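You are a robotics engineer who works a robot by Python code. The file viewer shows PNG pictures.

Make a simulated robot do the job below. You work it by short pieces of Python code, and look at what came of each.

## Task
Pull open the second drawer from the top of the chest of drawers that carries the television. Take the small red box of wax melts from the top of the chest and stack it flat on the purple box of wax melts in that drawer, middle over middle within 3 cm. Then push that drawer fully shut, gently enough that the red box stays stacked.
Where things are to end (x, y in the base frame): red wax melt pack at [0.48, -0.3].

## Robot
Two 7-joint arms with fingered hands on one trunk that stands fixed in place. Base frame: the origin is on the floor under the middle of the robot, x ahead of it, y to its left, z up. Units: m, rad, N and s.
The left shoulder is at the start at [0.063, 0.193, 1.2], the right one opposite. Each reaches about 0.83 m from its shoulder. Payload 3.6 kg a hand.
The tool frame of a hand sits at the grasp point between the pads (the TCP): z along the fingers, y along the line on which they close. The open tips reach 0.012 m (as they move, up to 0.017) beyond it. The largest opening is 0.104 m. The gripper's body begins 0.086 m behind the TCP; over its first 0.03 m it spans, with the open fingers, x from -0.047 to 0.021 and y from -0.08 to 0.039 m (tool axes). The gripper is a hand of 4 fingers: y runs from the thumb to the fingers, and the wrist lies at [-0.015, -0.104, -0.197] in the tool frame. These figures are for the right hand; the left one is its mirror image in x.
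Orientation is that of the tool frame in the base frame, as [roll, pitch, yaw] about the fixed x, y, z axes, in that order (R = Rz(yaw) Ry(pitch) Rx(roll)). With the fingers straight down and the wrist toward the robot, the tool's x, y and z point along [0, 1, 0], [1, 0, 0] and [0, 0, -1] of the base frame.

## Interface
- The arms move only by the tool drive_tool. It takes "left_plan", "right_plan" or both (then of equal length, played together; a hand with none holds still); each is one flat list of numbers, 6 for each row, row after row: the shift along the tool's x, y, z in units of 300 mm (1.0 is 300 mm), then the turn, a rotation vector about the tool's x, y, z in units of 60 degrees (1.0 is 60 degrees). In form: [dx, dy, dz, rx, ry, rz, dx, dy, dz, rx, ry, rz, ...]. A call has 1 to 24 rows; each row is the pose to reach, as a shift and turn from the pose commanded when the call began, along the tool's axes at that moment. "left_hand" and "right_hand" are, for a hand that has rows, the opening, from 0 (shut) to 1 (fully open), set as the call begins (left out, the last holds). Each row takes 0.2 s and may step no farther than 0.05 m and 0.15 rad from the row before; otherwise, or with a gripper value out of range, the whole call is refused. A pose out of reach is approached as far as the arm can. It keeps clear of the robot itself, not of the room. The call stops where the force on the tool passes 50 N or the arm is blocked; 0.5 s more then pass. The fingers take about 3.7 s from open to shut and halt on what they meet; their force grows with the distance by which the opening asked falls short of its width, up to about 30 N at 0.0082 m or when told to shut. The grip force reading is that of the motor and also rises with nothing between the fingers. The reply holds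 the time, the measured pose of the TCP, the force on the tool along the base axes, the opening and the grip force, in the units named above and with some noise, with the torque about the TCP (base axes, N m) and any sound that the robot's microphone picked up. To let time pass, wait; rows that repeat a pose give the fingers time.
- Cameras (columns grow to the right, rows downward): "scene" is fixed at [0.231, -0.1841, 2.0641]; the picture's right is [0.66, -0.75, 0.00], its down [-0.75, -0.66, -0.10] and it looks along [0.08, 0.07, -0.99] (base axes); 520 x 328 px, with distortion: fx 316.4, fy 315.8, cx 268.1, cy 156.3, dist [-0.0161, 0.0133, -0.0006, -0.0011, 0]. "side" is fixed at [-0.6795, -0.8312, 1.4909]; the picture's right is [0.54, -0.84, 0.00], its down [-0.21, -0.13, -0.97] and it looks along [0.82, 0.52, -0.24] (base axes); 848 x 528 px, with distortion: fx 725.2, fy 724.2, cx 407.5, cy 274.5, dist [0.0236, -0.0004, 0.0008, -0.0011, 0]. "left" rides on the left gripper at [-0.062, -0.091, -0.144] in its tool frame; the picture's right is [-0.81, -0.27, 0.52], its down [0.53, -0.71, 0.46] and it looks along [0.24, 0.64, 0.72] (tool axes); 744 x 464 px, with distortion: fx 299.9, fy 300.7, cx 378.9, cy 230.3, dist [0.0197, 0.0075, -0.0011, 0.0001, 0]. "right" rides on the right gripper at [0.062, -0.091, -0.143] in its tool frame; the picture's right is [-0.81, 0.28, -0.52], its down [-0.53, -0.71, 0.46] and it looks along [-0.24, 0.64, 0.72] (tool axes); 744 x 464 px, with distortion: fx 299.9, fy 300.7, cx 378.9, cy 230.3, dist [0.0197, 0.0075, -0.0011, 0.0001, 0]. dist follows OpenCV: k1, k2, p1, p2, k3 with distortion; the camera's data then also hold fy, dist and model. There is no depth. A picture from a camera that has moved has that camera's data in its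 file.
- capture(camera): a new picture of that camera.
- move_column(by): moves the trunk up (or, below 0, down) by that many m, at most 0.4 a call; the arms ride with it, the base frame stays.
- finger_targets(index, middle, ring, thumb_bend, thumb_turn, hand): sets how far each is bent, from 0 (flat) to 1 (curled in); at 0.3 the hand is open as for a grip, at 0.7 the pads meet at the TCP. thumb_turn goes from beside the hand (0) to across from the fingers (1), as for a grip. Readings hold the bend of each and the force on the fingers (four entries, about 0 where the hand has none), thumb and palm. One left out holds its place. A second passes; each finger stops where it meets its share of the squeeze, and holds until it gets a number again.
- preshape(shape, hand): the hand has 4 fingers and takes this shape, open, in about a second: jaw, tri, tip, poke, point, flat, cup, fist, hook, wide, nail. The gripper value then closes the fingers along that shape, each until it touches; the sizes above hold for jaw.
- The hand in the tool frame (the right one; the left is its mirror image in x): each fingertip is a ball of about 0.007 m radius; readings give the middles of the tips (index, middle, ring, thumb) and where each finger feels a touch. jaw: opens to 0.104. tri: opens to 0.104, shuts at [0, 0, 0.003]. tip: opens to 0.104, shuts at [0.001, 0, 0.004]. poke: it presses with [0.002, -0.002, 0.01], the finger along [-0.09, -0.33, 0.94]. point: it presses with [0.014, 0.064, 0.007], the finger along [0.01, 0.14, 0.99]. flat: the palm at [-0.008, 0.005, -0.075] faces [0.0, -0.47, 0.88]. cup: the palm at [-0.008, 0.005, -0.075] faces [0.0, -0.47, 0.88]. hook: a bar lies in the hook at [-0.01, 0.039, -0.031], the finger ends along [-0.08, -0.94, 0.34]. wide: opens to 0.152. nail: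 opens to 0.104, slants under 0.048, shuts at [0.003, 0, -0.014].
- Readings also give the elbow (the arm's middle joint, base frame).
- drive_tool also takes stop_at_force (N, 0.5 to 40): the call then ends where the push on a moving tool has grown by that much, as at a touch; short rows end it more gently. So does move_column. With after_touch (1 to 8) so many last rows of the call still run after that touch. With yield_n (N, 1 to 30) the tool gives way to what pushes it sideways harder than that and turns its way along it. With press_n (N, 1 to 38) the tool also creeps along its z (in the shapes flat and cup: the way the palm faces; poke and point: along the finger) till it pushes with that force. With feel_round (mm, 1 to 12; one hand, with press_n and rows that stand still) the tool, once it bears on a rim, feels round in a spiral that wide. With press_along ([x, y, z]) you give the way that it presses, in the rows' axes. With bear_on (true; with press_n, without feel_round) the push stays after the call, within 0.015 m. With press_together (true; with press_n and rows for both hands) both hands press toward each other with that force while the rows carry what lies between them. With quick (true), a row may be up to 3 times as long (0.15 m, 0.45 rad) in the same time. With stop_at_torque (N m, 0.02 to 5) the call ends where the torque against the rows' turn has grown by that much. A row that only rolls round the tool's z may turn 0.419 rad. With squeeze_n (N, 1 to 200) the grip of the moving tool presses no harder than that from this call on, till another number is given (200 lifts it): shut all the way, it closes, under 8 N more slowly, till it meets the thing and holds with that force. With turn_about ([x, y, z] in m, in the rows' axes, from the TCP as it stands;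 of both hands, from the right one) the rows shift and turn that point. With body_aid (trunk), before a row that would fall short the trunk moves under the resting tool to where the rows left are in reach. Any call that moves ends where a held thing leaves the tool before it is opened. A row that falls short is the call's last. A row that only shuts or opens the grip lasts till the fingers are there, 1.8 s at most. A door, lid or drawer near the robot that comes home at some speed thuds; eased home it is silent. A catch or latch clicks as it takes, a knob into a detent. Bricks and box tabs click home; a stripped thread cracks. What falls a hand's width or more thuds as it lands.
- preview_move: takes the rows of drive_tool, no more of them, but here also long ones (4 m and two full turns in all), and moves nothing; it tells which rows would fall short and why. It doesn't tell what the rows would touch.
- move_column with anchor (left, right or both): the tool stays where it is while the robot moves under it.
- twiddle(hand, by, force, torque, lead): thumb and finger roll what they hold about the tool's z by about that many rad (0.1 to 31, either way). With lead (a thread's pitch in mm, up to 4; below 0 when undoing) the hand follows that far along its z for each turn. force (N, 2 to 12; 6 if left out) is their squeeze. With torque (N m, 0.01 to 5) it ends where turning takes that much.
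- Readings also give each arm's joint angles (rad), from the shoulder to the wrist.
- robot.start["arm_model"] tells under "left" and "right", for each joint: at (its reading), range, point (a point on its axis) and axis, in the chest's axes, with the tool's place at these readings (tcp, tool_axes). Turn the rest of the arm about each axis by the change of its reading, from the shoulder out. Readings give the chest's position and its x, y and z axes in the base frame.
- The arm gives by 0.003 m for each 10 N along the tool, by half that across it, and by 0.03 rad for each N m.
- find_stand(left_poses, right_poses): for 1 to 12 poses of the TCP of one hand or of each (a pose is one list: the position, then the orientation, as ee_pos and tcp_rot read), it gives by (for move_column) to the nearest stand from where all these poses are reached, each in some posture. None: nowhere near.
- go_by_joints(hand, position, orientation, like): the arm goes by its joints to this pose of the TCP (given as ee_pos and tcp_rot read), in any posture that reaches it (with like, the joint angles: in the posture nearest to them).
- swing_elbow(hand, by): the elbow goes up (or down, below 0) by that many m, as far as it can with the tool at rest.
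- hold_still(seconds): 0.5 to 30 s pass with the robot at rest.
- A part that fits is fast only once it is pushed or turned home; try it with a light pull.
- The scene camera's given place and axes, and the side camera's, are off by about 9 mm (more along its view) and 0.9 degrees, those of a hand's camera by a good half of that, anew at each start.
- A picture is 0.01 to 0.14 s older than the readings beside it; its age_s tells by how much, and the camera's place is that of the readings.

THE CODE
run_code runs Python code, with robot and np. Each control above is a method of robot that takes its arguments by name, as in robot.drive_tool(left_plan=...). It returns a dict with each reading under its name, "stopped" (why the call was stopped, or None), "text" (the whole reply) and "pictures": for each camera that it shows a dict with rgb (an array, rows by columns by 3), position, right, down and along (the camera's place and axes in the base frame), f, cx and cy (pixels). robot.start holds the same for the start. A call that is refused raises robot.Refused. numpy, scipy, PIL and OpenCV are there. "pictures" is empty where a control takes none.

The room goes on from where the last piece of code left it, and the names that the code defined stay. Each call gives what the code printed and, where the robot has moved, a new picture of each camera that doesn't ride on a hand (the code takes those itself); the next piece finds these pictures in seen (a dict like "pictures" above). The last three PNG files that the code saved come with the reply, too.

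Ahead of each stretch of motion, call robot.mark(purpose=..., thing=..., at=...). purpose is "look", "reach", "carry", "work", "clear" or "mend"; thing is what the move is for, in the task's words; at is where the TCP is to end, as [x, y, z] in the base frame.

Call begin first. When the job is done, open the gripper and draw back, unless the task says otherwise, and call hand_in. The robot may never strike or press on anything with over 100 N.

Request:
begin()

```text
The code runs in /workdir/runs/start0.
t: 0.0
left_ee_pos: [0.4004, 0.1273, 1.4349]
left_tcp_rot: [3.141, 0.001, 1.569]
left_contact_force: [-0.8, 0.0, -0.7]
left_wrist_torque: [-0.04, 0.01, -0.01]
left_finger_gap: 0.1035
left_grasp_force: 0.1
left_shape: jaw
left_bend: [0.3, 0.3, 0.3, 0.3, 0.97]
left_finger forces: [0.0, 0.0, 0.0, 0.1, 0.1, 0.0]
left_fingertips: [[-0.0061, 0.0579, 0.0029], [0.0114, 0.0591, 0.0037], [0.0285, 0.06, 0.0], [-0.0007, -0.0581, 0.0016]]
left_joint angles: [2.915, 0.552, -1.288, 1.415, 1.738, -2.011, 0.934]
left_elbow: [0.2307, 0.3315, 1.4218]
right_ee_pos: [0.3316, -0.2573, 1.3947]
right_tcp_rot: [-3.14, 0.002, 1.571]
right_contact_force: [-0.2, -0.8, 0.4]
right_wrist_torque: [0.03, 0.02, -0.03]
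right_finger_gap: 0.1038
right_grasp_force: 0.0
right_shape: jaw
right_bend: [0.3, 0.3, 0.3, 0.3, 0.97]
right_finger forces: [0.0, 0.0, 0.0, 0.1, 0.0, 0.1]
right_fingertips: [[0.0061, 0.0586, 0.0032], [-0.0116, 0.0593, 0.0038], [-0.0278, 0.059, -0.0003], [0.0001, -0.0592, 0.0019]]
right_joint angles: [0.665, 2.314, 0.684, 1.73, -0.894, 1.576, -2.571]
right_elbow: [0.0371, -0.4099, 1.4272]
trunk travel left (down, up): [-0.431, 0.105]
chest position: [0.0452, -0.0001, 1.207]
chest axes: [[0.9034, 0.0004, -0.4288], [-0.0004, 1.0, 0.0], [0.4288, 0.0002, 0.9034]]
at 0 s; pictures: scene, side
```

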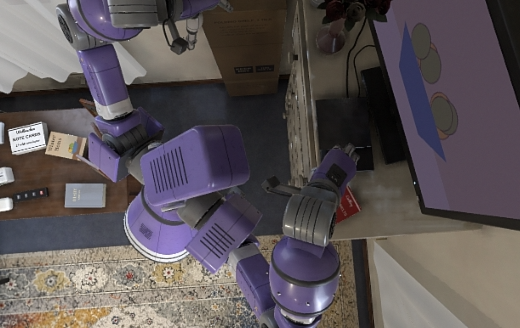

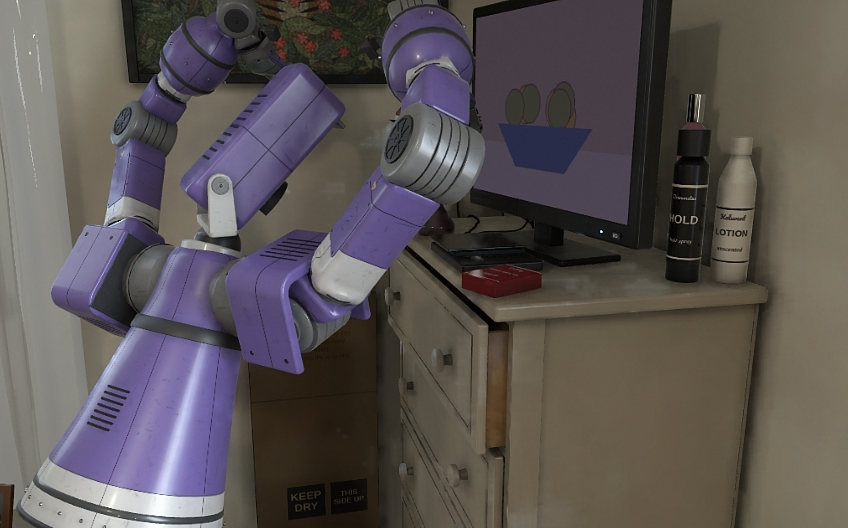

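```python
import numpy as np, cv2
from PIL import Image
print(robot.start.keys())
print(robot.start["arm_model"])
P={}
for c in ['scene','side','left','right']:
    r=robot.capture(camera=c)
    p=r['pictures'][c]; P[c]=p
    print(c,{k:v for k,v in p.items() if k!='rgb'})
def save(p,name,s=2,crop=None):
    im=p['rgb'] if isinstance(p,dict) else p
    im=np.asarray(im).astype(np.uint8)
    if crop: im=im[crop[1]:crop[3],crop[0]:crop[2]]
    Image.fromarray(cv2.resize(im,None,fx=s,fy=s,interpolation=cv2.INTER_CUBIC)).save(name)
save(P['scene'],'scene.png',3);save(P['left'],'left.png');save(P['right'],'right.png')
```

```text
dict_keys(['stopped', 'text', 't', 'left_ee_pos', 'left_tcp_rot', 'left_contact_force', 'left_wrist_torque', 'left_finger_gap', 'left_grasp_force', 'left_shape', 'left_bend', 'left_finger forces', 'left_fingertips', 'left_joint angles', 'left_elbow', 'right_ee_pos', 'right_tcp_rot', 'right_contact_force', 'right_wrist_torque', 'right_finger_gap', 'right_grasp_force', 'right_shape', 'right_bend', 'right_finger forces', 'right_fingertips', 'right_joint angles', 'right_elbow', 'trunk travel left (down, up)', 'chest position', 'chest axes', 'pictures', 'arm_model'])
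{'left': {'at': [2.91453, 0.55117, -1.28823, 1.41529, 1.73782, -2.0101, 0.93305], 'range': [[-1.15192, 2.96706], [-0.40143, 2.56563], [-2.56563, 2.56563], [0.03491, 2.51327], [-2.86234, 2.86234], [-2.00713, 2.00713], [-3.00197, 3.00197]], 'point': [[0.02, 0.1246, 0.0], [0.02, 0.1926, 0.0], [0.0379, 0.2416, 0.0777], [0.0752, 0.3322, 0.2751], [0.0698, 0.2839, 0.3587], [0.0449, 0.1415, 0.4908], [0.0936, 0.1415, 0.4653]], 'axis': [[0.0, -1.0, 0.0], [-0.9743, 0.0, 0.2251], [-0.1918, -0.5237, -0.83], [0.9686, -0.2376, -0.0739], [0.1269, 0.7271, -0.6747], [-0.3721, -0.5956, -0.7119], [-0.8861, -0.0002, 0.4634]], 'slides': [False, False, False, False, False, False, False], 'tcp': [0.2238, 0.1266, 0.3574], 'tool_axes': [[-0.0003, 1.0, -0.0001], [0.9034, 0.0004, 0.4288], [0.4288, 0.0, -0.9034]]}, 'right': {'at': [0.66532, 2.315, 0.68469, 1.73032, -0.89361, 1.5769, -2.57157], 'range': [[-1.15192, 2.96706], [-0.40143, 2.56563], [-2.56563, 2.56563], [0.03491, 2.51327], [-2.86234, 2.86234], [-2.00713, 2.00713], [-3.00197, 3.00197]], 'point': [[0.02, -0.1246, 0.0], [0.02, -0.1926, 0.0], [-0.0192, -0.2615, 0.0499], [-0.1011, -0.4096, 0.1909], [-0.0762, -0.3791, 0.2791], [-0.0009, -0.2733, 0.4258], [0.0478, -0.2733, 0.4003]], 'axis': [[0.0, -1.0, 0.0], [-0.7867, 0.0, -0.6173], [-0.4182, -0.7356, 0.5329], [-0.8493, 0.5248, 0.0578], [0.3845, 0.5398, 0.7488], [-0.2503, 0.8418, -0.4783], [0.8862, 0.0003, -0.4633]], 'slides': [False, False, False, False, False, False, False], 'tcp': [0.178, -0.2583, 0.2924], 'tool_axes': [[-0.0003, 1.0, 0.0], [0.9034, 0.0003, 0.4289], [0.4289, 0.0001, -0.9034]]}}
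scene {'position': array([ 0.231 , -0.1841,  2.0641]), 'right': array([ 0.6613, -0.7501,  0.    ]), 'down': array([-0.7462, -0.6579, -0.1021]), 'along': array([ 0.0766,  0.0675, -0.9948]), 'f': 316.4, 'cx': 268.1, 'cy': 156.3, 'fy': 315.8, 'dist': array([-0.0161,  0.0133, -0.0006, -0.0011,  0.    ]), 'model': 'radial', 'age_s': 0.04}
side {'position': array([-0.6795, -0.8312,  1.4909]), 'right': array([ 0.5399, -0.8417,  0.    ]), 'down': array([-0.2055, -0.1318, -0.9698]), 'along': array([ 0.8162,  0.5236, -0.2441]), 'f': 725.2, 'cx': 407.5, 'cy': 274.5, 'fy': 724.2, 'dist': array([ 0.0236, -0.0004,  0.0008, -0.0011,  0.    ]), 'model': 'radial', 'age_s': 0.027}
left {'position': array([0.3084, 0.0641, 1.578 ]), 'right': array([-0.2736, -0.8107, -0.5177]), 'down': array([-0.7143,  0.5318, -0.4552]), 'along': array([ 0.6442,  0.2452, -0.7245]), 'f': 299.9, 'cx': 378.9, 'cy': 230.3, 'fy': 300.7, 'dist': array([ 0.0197,  0.0075, -0.0011,  0.0001,  0.    ]), 'model': 'radial', 'age_s': 0.022}
right {'position': array([ 0.2405, -0.1966,  1.54  ]), 'right': array([ 0.2772, -0.8108,  0.5155]), 'down': array([-0.7137, -0.533 , -0.4545]), 'along': array([ 0.6433, -0.242 , -0.7264]), 'f': 299.9, 'cx': 378.9, 'cy': 230.3, 'fy': 300.7, 'dist': array([ 0.0197,  0.0075, -0.0011,  0.0001,  0.    ]), 'model': 'radial', 'age_s': 0.041}
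at 0 s; pictures: scene.png, left.png, right.png
```

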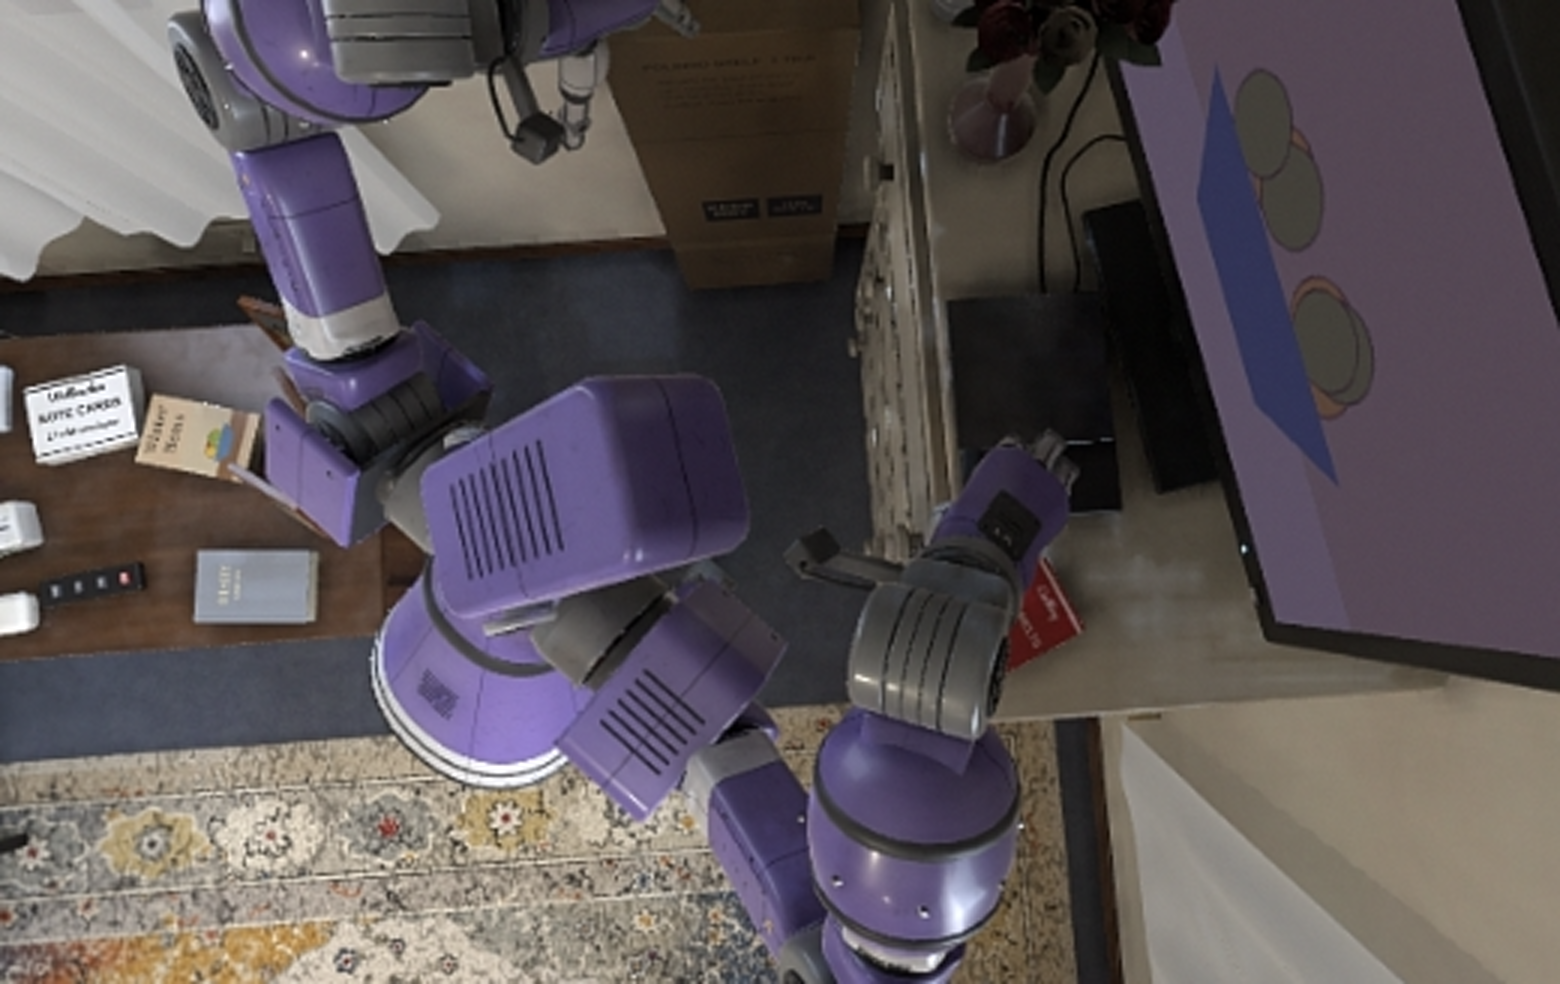

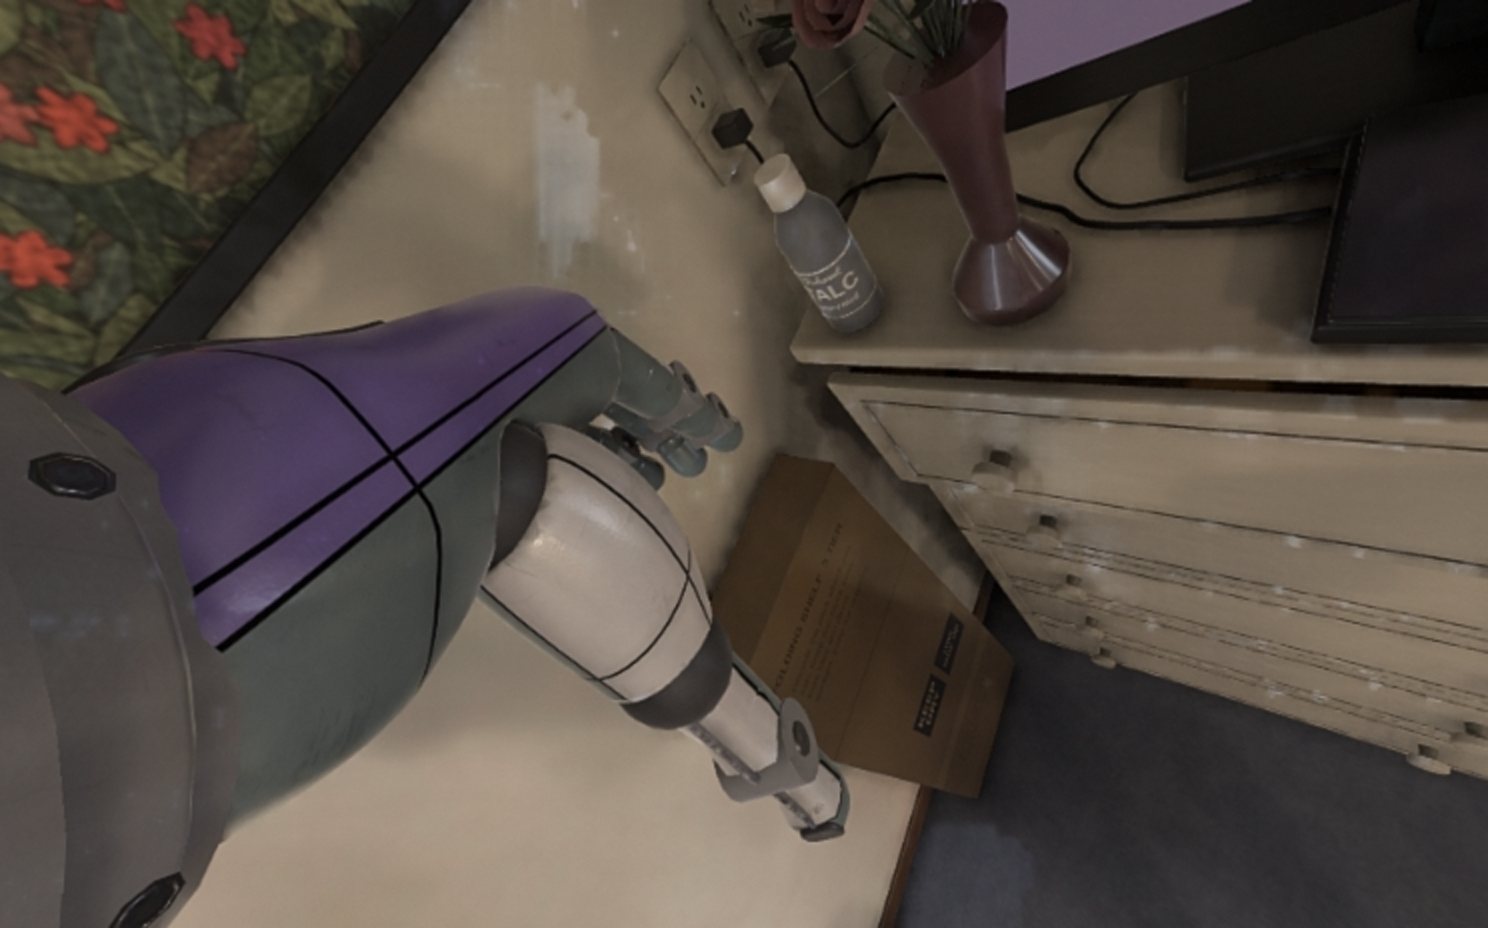

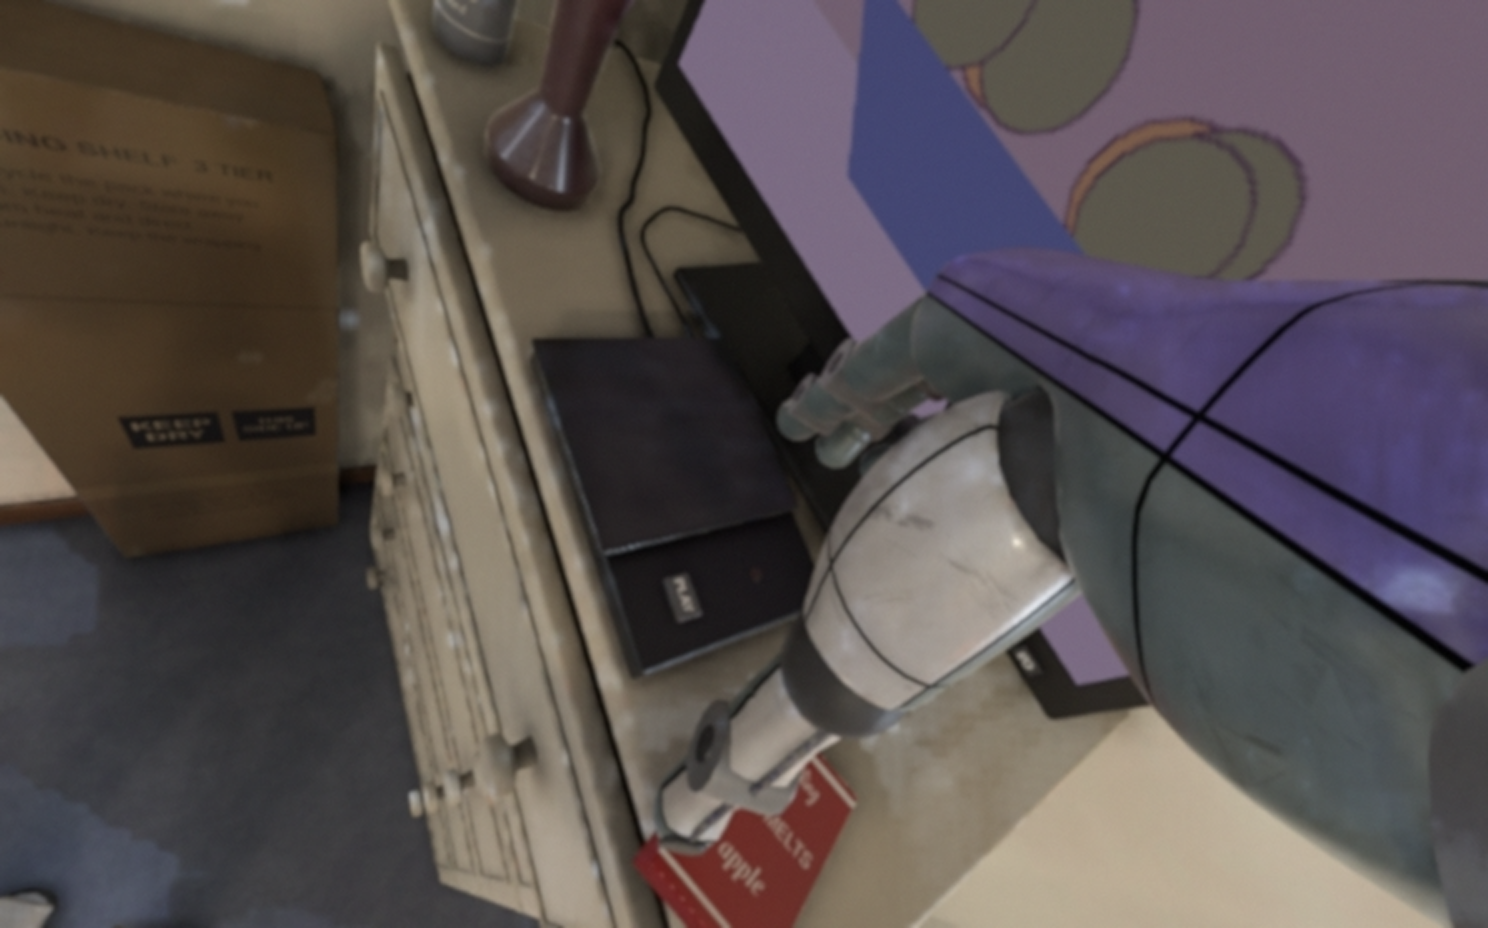

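```python
save(P['side'],'side.png',4,(360,200,660,528))
save(P['side'],'side2.png',2)
save(P['scene'],'scene.png',6,(260,0,440,260))
```

```text
at 0 s; pictures: side.png, side2.png, scene.png
```

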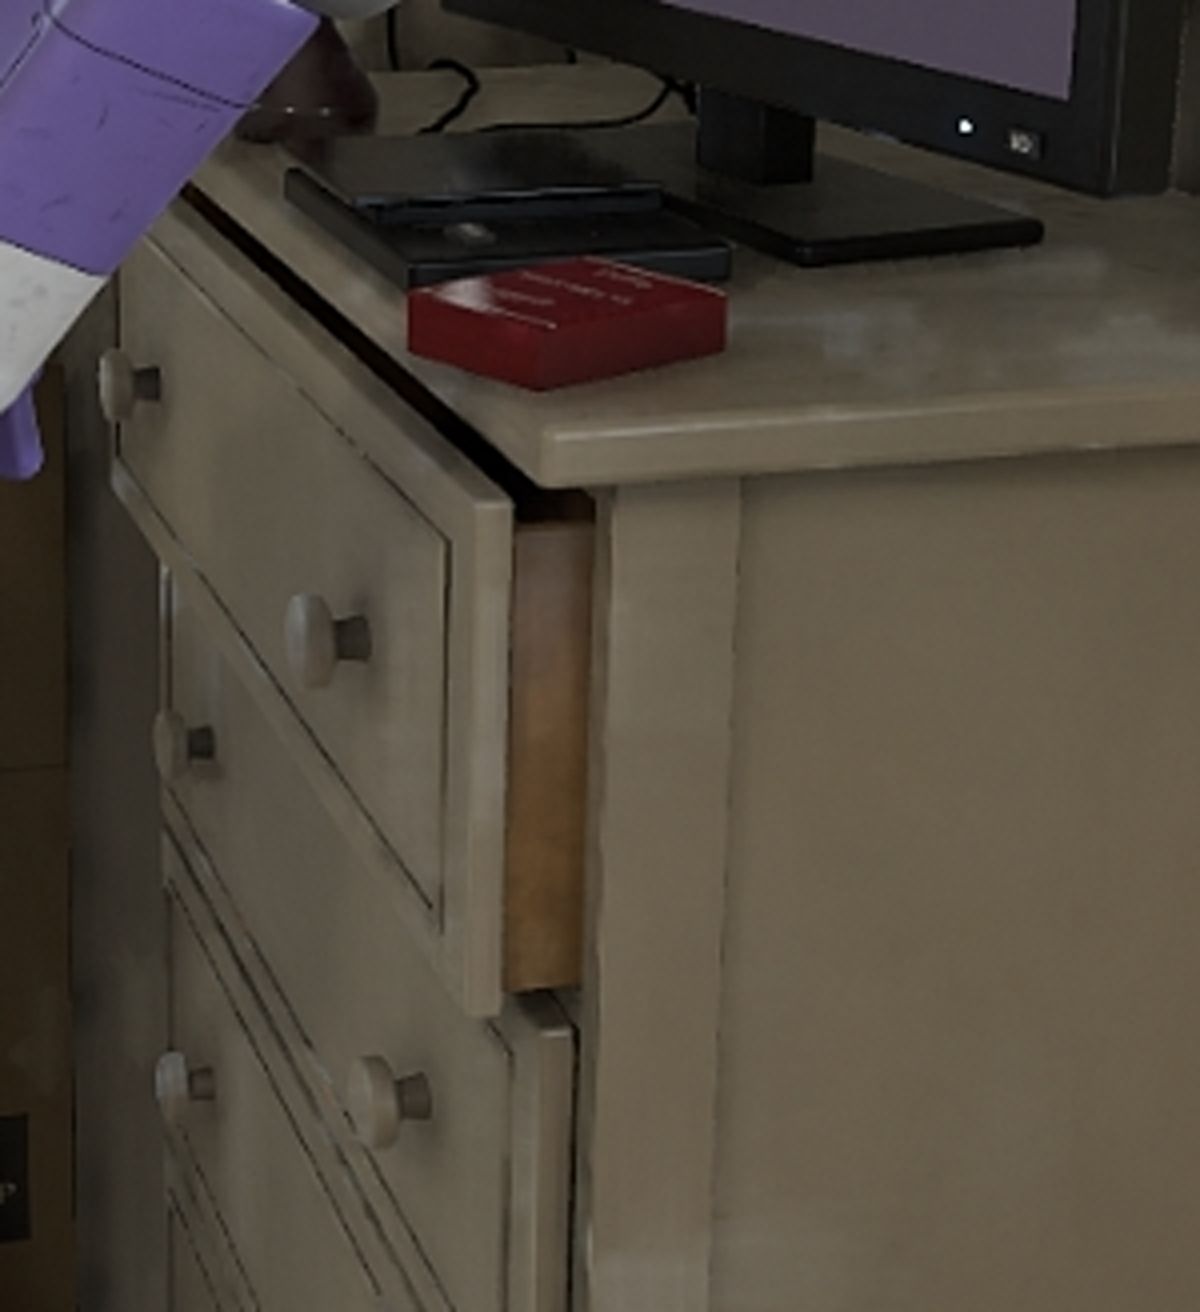

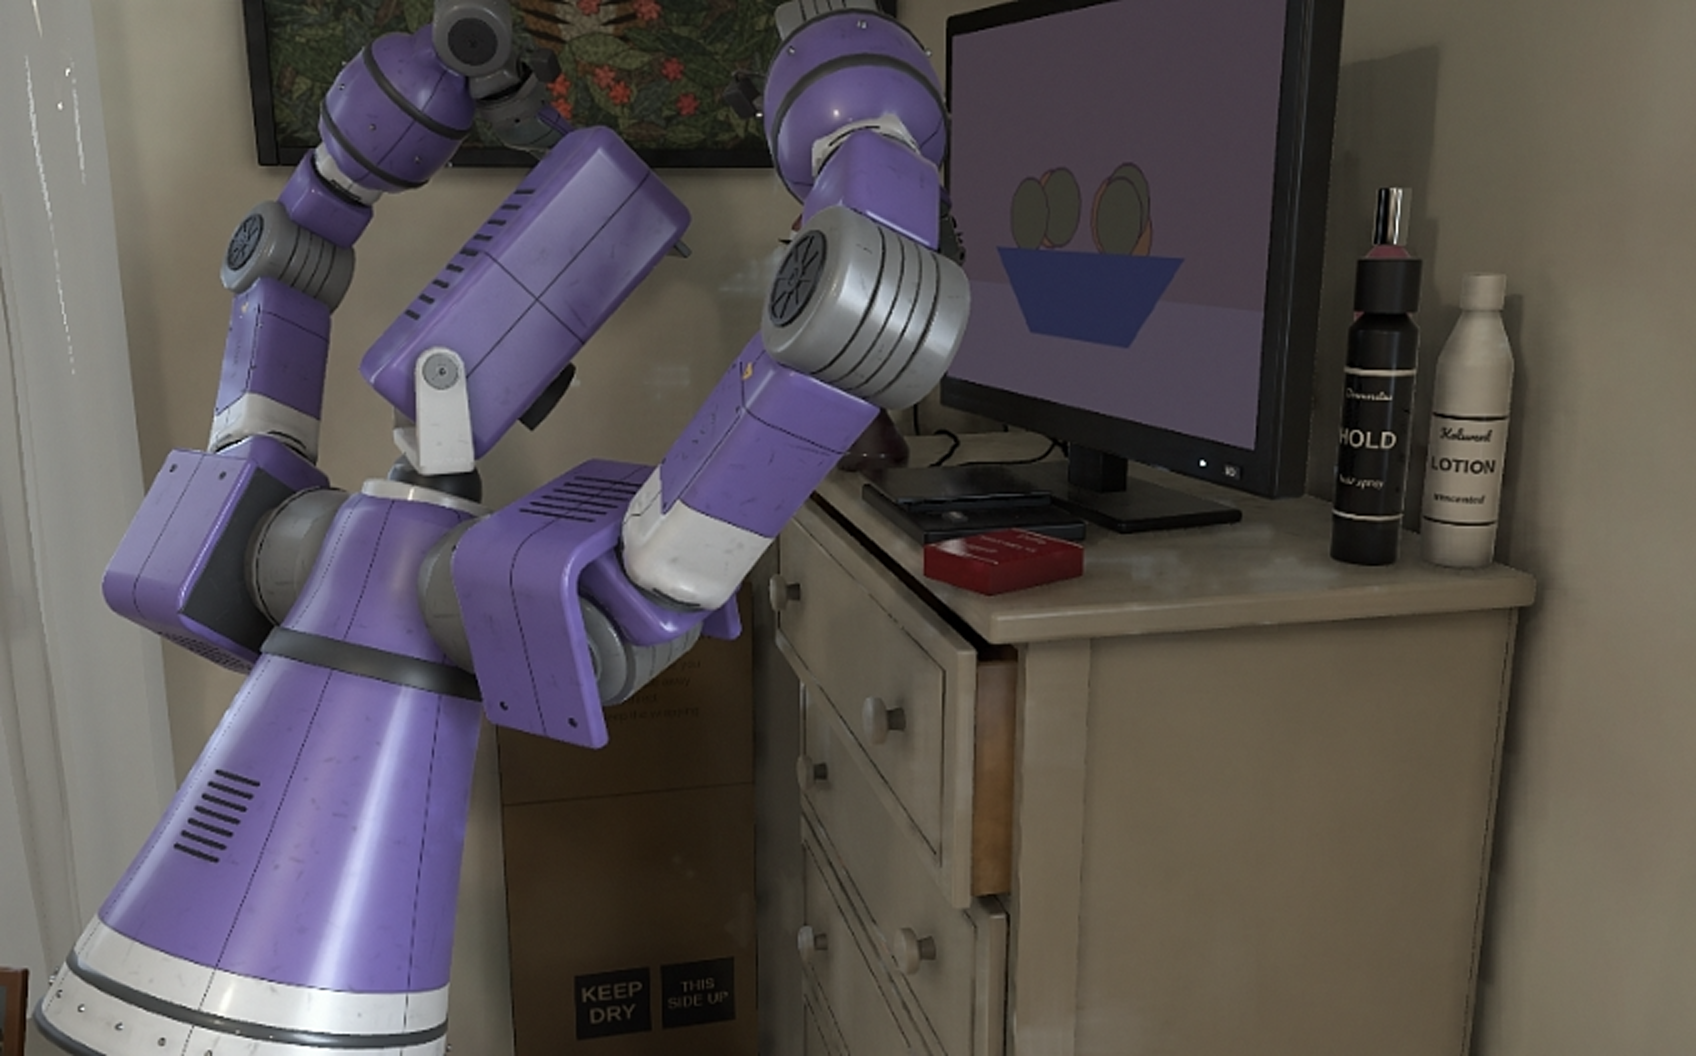

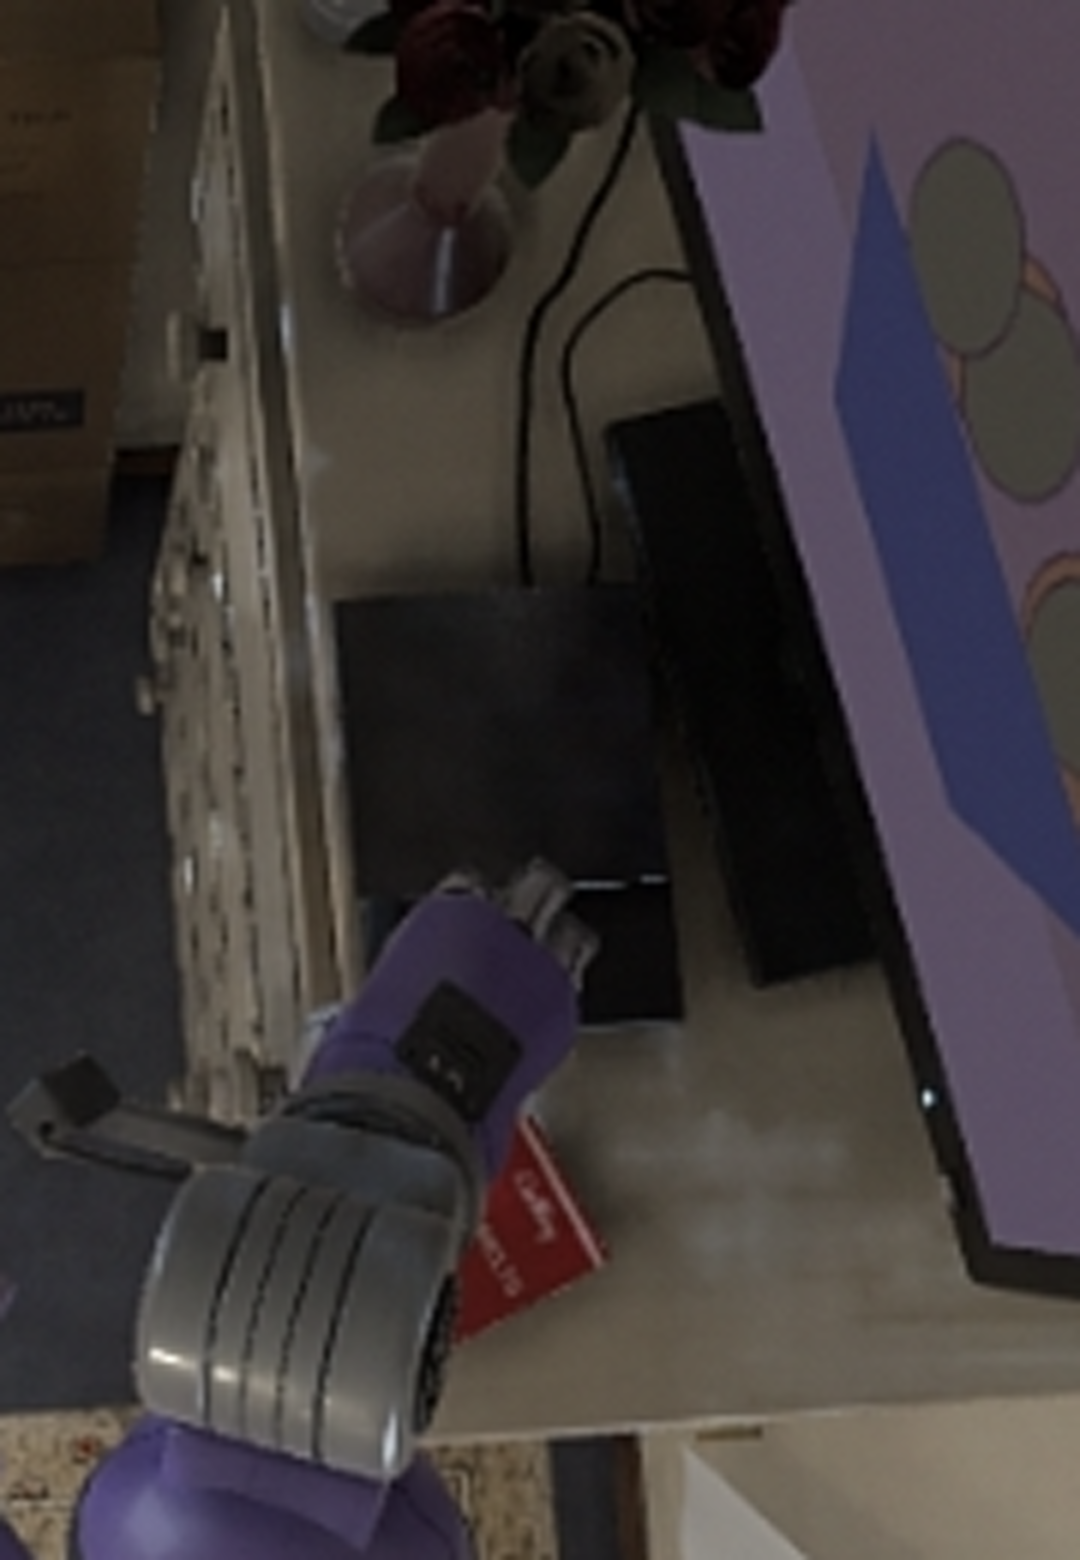

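```python
from scipy.spatial.transform import Rotation as Rot, Slerp
np.set_printoptions(precision=4,suppress=True,linewidth=160)
def K(p): return np.array([[p['f'],0,p['cx']],[0,p.get('fy',p['f']),p['cy']],[0,0,1.]])
def camR(p): return np.stack([p['right'],p['down'],p['along']],1)
def ray(p,u,v):
    x=cv2.undistortPoints(np.array([[[u,v]]],float),K(p),np.array(p['dist'],float))[0,0]
    d=camR(p)@np.array([x[0],x[1],1]); return np.array(p['position'],float),d/np.linalg.norm(d)
def proj(p,X):
    X=np.atleast_2d(X).astype(float); Xc=(X-p['position'])@camR(p)
    return cv2.projectPoints(Xc,np.zeros(3),np.zeros(3),K(p),np.array(p['dist'],float))[0][:,0]
def tri(obs):
    A=np.zeros((3,3));b=np.zeros(3);rs=[ray(*o) for o in obs]
    for o,d in rs:
        M=np.eye(3)-np.outer(d,d);A+=M;b+=M@o
    X=np.linalg.solve(A,b)
    return X,[round(float(np.linalg.norm(np.cross(X-o,d))),4) for o,d in rs]
def onz(p,u,v,z):
    o,d=ray(p,u,v);return o+d*(z-o[2])/d[2]
def S4(x,y): return (P['side'],360+(x+.5)/4-.5,200+(y+.5)/4-.5)
def C6(x,y): return (P['scene'],260+(x+.5)/6-.5,(y+.5)/6-.5)
def L2(x,y): return (P['left'],(x+.5)/2-.5,(y+.5)/2-.5)
def R2(x,y): return (P['right'],(x+.5)/2-.5,(y+.5)/2-.5)
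print('top far knob',tri([S4(115,384),C6(180,345),L2(993,476),R2(372,266)]))
print('top near knob',tri([S4(308,640),R2(493,766)]))
print('2nd far knob',tri([S4(170,745),L2(1040,536)]))
print('2nd near knob',tri([S4(372,1101),R2(450,788)]))
print('3rd far knob',tri([S4(172,1085),L2(1068,590)]))
print('red corner',tri([S4(727,293),C6(610,1262),R2(858,803)]))
print('red corner',tri([S4(409,291),R2(655,838)]))
print('dvd corner',tri([S4(287,168),C6(333,603),R2(533,340),L2(1315,328)]))
print('dvd corner2',tri([S4(410,268),R2(643,670)]))
print('top drawer far corner',tri([L2(829,382),R2(380,44)]))
```

```text
top far knob (array([0.6026, 0.0399, 1.0565]), [0.0042, 0.0095, 0.0092, 0.0064])
top near knob (array([ 0.3061, -0.2584,  1.0579]), [0.0015, 0.0015])
2nd far knob (array([0.6177, 0.0153, 0.8378]), [0.0002, 0.0002])
2nd near knob (array([ 0.3141, -0.2727,  0.8439]), [0.0121, 0.0121])
3rd far knob (array([0.6169, 0.0139, 0.6237]), [0.0001, 0.0001])
red corner (array([ 0.3448, -0.418 ,  1.2248]), [0.0044, 0.0145, 0.0144])
red corner (array([ 0.2821, -0.3186,  1.2225]), [0.0042, 0.0042])
dvd corner (array([ 0.4967, -0.1298,  1.2171]), [0.0054, 0.0092, 0.008, 0.0088])
dvd corner2 (array([ 0.3512, -0.2825,  1.2133]), [0.0049, 0.0049])
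top drawer far corner (array([0.7043, 0.1071, 1.1772]), [0.0045, 0.0045])
at 0 s; pictures: none, as the robot has not moved
```

```python
def tiles(items,name,h=16,s=10,cols=4,gain=1.5):
    T=[]
    for lab,(p,u,v) in items:
        im=np.asarray(p['rgb']).astype(np.float32)
        M=np.array([[s,0,h*s-u*s],[0,s,h*s-v*s]],float)
        t=cv2.warpAffine(im,M,(2*h*s,2*h*s),flags=cv2.INTER_CUBIC)
        t=np.clip(t*gain,0,255).astype(np.uint8)
        c=h*s
        cv2.drawMarker(t,(c,c),(0,255,0),cv2.MARKER_CROSS,14,1)
        cv2.putText(t,f'{lab} {u:.1f},{v:.1f}',(4,14),cv2.FONT_HERSHEY_SIMPLEX,0.5,(255,255,0),1)
        cv2.rectangle(t,(0,0),(2*c-1,2*c-1),(255,255,255),1)
        T.append(t)
    while len(T)%cols: T.append(np.zeros_like(T[0]))
    Image.fromarray(np.vstack([np.hstack(T[i:i+cols]) for i in range(0,len(T),cols)])).save(name)
OBS={
'k1f':[S4(115,384),C6(180,345),L2(993,476),R2(372,266)],
'k1n':[S4(308,640),R2(493,766)],
'k2f':[S4(170,745),L2(1040,536)],
'k2n':[S4(372,1101),R2(450,788)],
'k3f':[S4(172,1085),L2(1068,590)],
'redA':[S4(727,293),C6(610,1262),R2(858,803)],
'redB':[S4(409,291),R2(655,838)],
'redB0':[S4(409,350),R2(635,862)],
'dvdA':[S4(287,168),C6(333,603),R2(533,340),L2(1315,328)],
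'dvdB':[S4(410,268),R2(643,670)],
'dvdC':[S4(729,244),C6(684,1019)],
'tvA':[C6(605,425),R2(676,270),L2(1184,172)],
'tvB':[S4(803,250),C6(757,986)],
'led':[S4(965,126),C6(929,1097)],
'd1f':[L2(829,382),R2(380,44)],
}
it=[(k,o) for k,v in OBS.items() for o in v]
tiles(it[:20],'a.png',cols=5);tiles(it[20:],'b.png',cols=5)
for uv in [(409,291),(541,330),(727,293),(588,257)]:
    print(onz(*S4(*uv),1.223))
```

```text
[ 0.2725 -0.3194  1.223 ]
[ 0.2466 -0.3879  1.223 ]
[ 0.3353 -0.423   1.223 ]
[ 0.3613 -0.3528  1.223 ]
at 0 s; pictures: a.png, b.png
```

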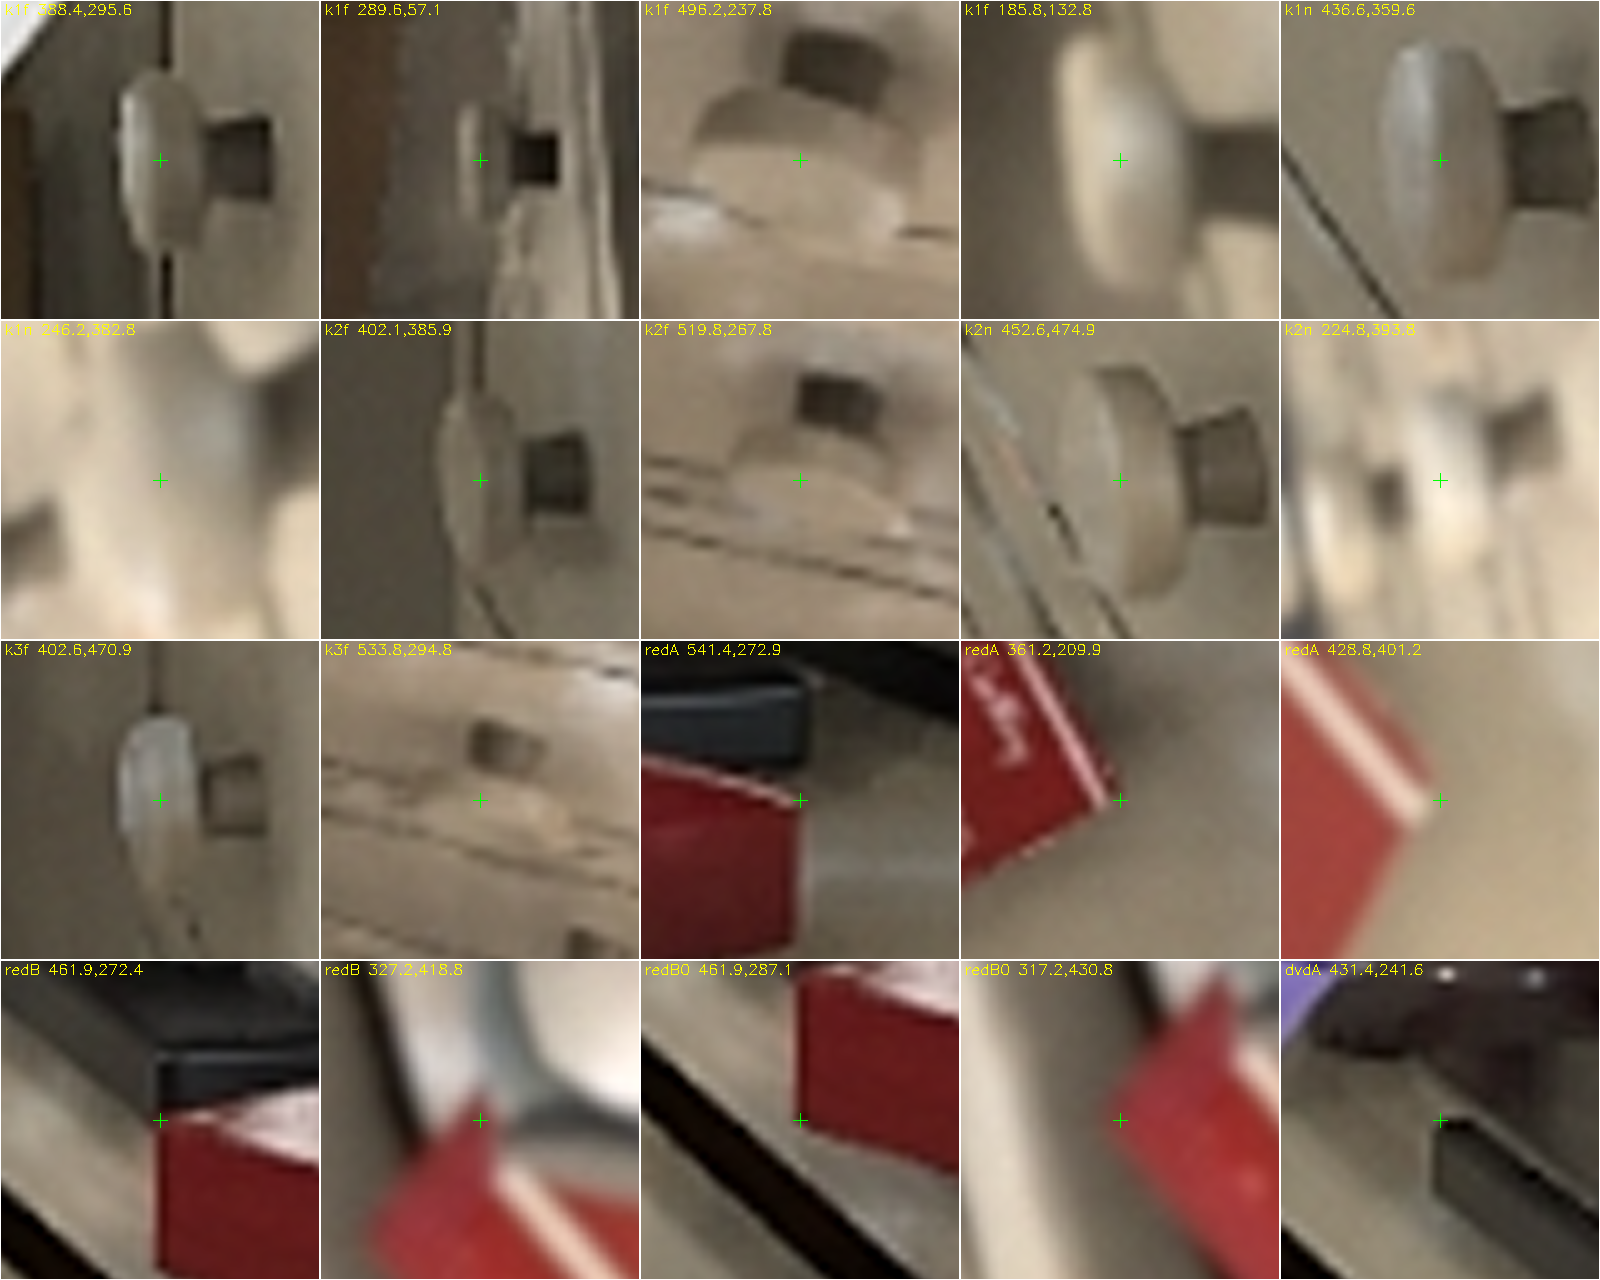

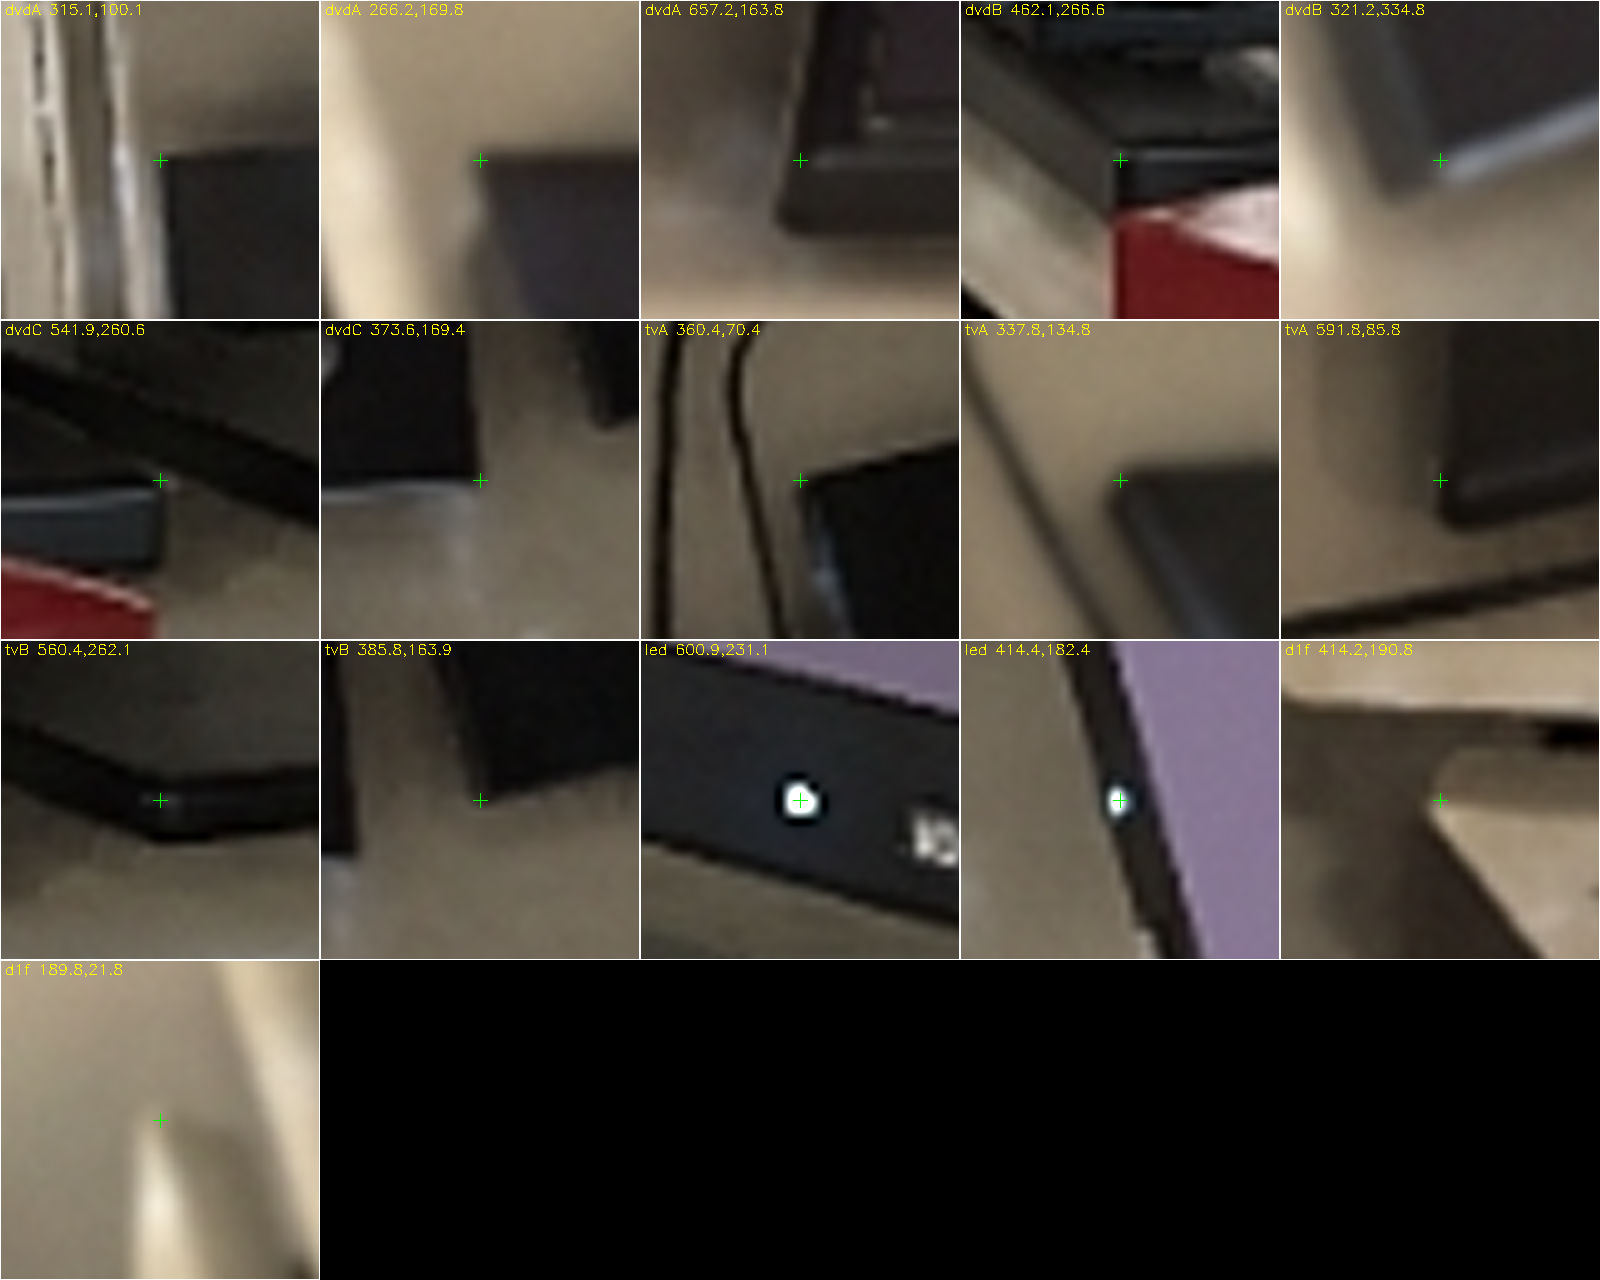

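```python
from scipy.optimize import least_squares
for c in P: P[c]['name']=c
CN=['scene','side','left','right']
CORR={c:np.zeros(6) for c in CN}
def fix(p,e=None):
    e=CORR[p['name']] if e is None else e
    R=camR(p); q=dict(p); q['position']=np.array(p['position'])+R@e[:3]
    R2_=R@Rot.from_rotvec(e[3:]).as_matrix(); q['right'],q['down'],q['along']=R2_.T
    return q
OBS['k2n'][1]=(P['right'],225.5,393.5)
OBS['k1n'][1]=(P['right'],246.5,382.5)
OBS['k2f'][1]=(P['left'],520.8,267.6)
OBS['k3f'][1]=(P['left'],534.8,295.2)
OBS['k1f'][2]=(P['left'],496.8,238.2)
OBS['redB'][1]=(P['right'],328.5,416.5)
OBS['redB0'][1]=(P['right'],316,430.5)
OBS['d1f']=[(P['left'],413,191),(P['right'],188.5,21)]
def bundle(OBS,extra=None,verbose=True):
    free=[k for k in OBS if not (k[0]=='k' and k[1].isdigit())]
    X0=np.concatenate([np.zeros(24),[0.325,-0.279,np.pi/4,0.42,0.03,1.057,0.84,0.623]]+[tri(OBS[k])[0] for k in free])
    def unpack(x):
        E={c:x[6*i:6*i+6] for i,c in enumerate(CN)}
        ox,oy,a,W,aj,z1,z2,z3=x[24:32]
        t=np.array([np.cos(a),np.sin(a),0]);no=np.array([-np.sin(a),np.cos(a),0])
        pts={k:x[32+3*i:35+3*i] for i,k in enumerate(free)}
        for i,z in enumerate([z1,z2,z3]):
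            for s,w in (('n',0),('f',W)):
                pts[f'k{i+1}{s}']=np.array([ox,oy,z])+t*w+no*(aj if i==0 else 0)
        return E,pts
    def res(x,show=False):
        E,pts=unpack(x);r=[]
        for c in CN:
            s=(np.array([.006,.006,.01]+[.009]*3) if c in('scene','side') else np.array([.0033,.0033,.005]+[.005]*3))
            r+=list(E[c]/s)
        for k,v in OBS.items():
            for p,u,w in v:
                d=proj(fix(p,E[p['name']]),pts[k])[0]-[u,w]; r+=list(d/0.8)
                if show: print(k,p['name'],d.round(1),end='; ')
        r+=[(pts['dvdA'][2]-pts['dvdB'][2])/.001,(pts['dvdC'][2]-pts['dvdB'][2])/.001,(pts['redA'][2]-pts['redB'][2])/.001,(pts['tvA'][2]-pts['tvB'][2])/.002]
        r+=list((pts['redB']-pts['redB0'])[:2]/.001)
        if extra: r+=list(extra(E,pts))
        return np.array(r)
    s=least_squares(res,X0,loss='soft_l1',f_scale=2)
    E,pts=unpack(s.x)
    if verbose:
        res(s.x,True);print()
        sd=np.sqrt(np.diag(np.linalg.inv(s.jac.T@s.jac)))
        print('model',s.x[24:32],np.degrees(s.x[26]),'sd',sd[24:32])
        for c in CN: print(c,E[c])
        for k in pts: print(k,pts[k])
    return E,pts,s.x[24:32]
E,pts,mod=bundle(OBS)
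CORR.update(E)
```

```text
k1f side [1.5 0.2]; k1f scene [0.1 0.2]; k1f left [-0.  -0.9]; k1f right [-0.3 -0.3]; k1n side [ 0.9 -0.1]; k1n right [-1.   1.4]; k2f side [-0.6  0.1]; k2f left [0.2 1.1]; k2n side [-1.9  0. ]; k2n right [ 8.8 -2.8]; k3f side [ 0.4 -0.1]; k3f left [-0.4  0.5]; redA side [-0.2  0. ]; redA scene [-0.2  1. ]; redA right [ 0.1 -0.3]; redB side [ 1.  -0.2]; redB right [-0.4  1.5]; redB0 side [-0.9  0.2]; redB0 right [ 0.3 -1.5]; dvdA side [-1.   0.5]; dvdA scene [ 0.1 -0.5]; dvdA right [-0.   0.9]; dvdA left [-0.2 -0.6]; dvdB side [ 0.4 -0.7]; dvdB right [-0.3  0.1]; dvdC side [ 0.1 -0.1]; dvdC scene [-0.2 -0. ]; tvA scene [ 0.2 -0.4]; tvA right [-0.3  0.1]; tvA left [ 0.1 -0.2]; tvB side [-0.1  0.1]; tvB scene [0.2 0. ]; led side [ 0.1 -0. ]; led scene [-0.1 -0. ]; d1f left [0.1 0.5]; d1f right [ 0.3 -0.2]; 
model [ 0.3225 -0.272   0.7828  0.4085  0.0224  1.071   0.8571  0.6454] 44.85127395189738 sd [0.0047 0.0042 0.0047 0.0039 0.0021 0.006  0.0076 0.0098]
scene [-0.      0.0049 -0.0162 -0.0083  0.0042  0.0113]
side [-0.0012 -0.007   0.0059  0.005   0.0018  0.0163]
left [-0.0027 -0.0062 -0.0011 -0.0033 -0.0023 -0.0014]
right [-0.0068  0.0074  0.0075  0.0153  0.0044 -0.0017]
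redA [ 0.339  -0.4207  1.2314]
redB [ 0.2851 -0.3148  1.2316]
redB0 [ 0.2769 -0.3159  1.2096]
dvdA [ 0.4934 -0.1335  1.2249]
dvdB [ 0.3491 -0.28    1.2244]
dvdC [ 0.4484 -0.3777  1.2243]
tvA [ 0.6458 -0.1753  1.2161]
tvB [ 0.4847 -0.3962  1.2162]
led [ 0.4771 -0.4661  1.2773]
d1f [0.7116 0.1127 1.1722]
k1n [ 0.3067 -0.2561  1.071 ]
k1f [0.5963 0.032  1.071 ]
k2n [ 0.3225 -0.272   0.8571]
k2f [0.6121 0.0161 0.8571]
k3n [ 0.3225 -0.272   0.6454]
k3f [0.6121 0.0161 0.6454]
at 0 s; pictures: none, as the robot has not moved
```

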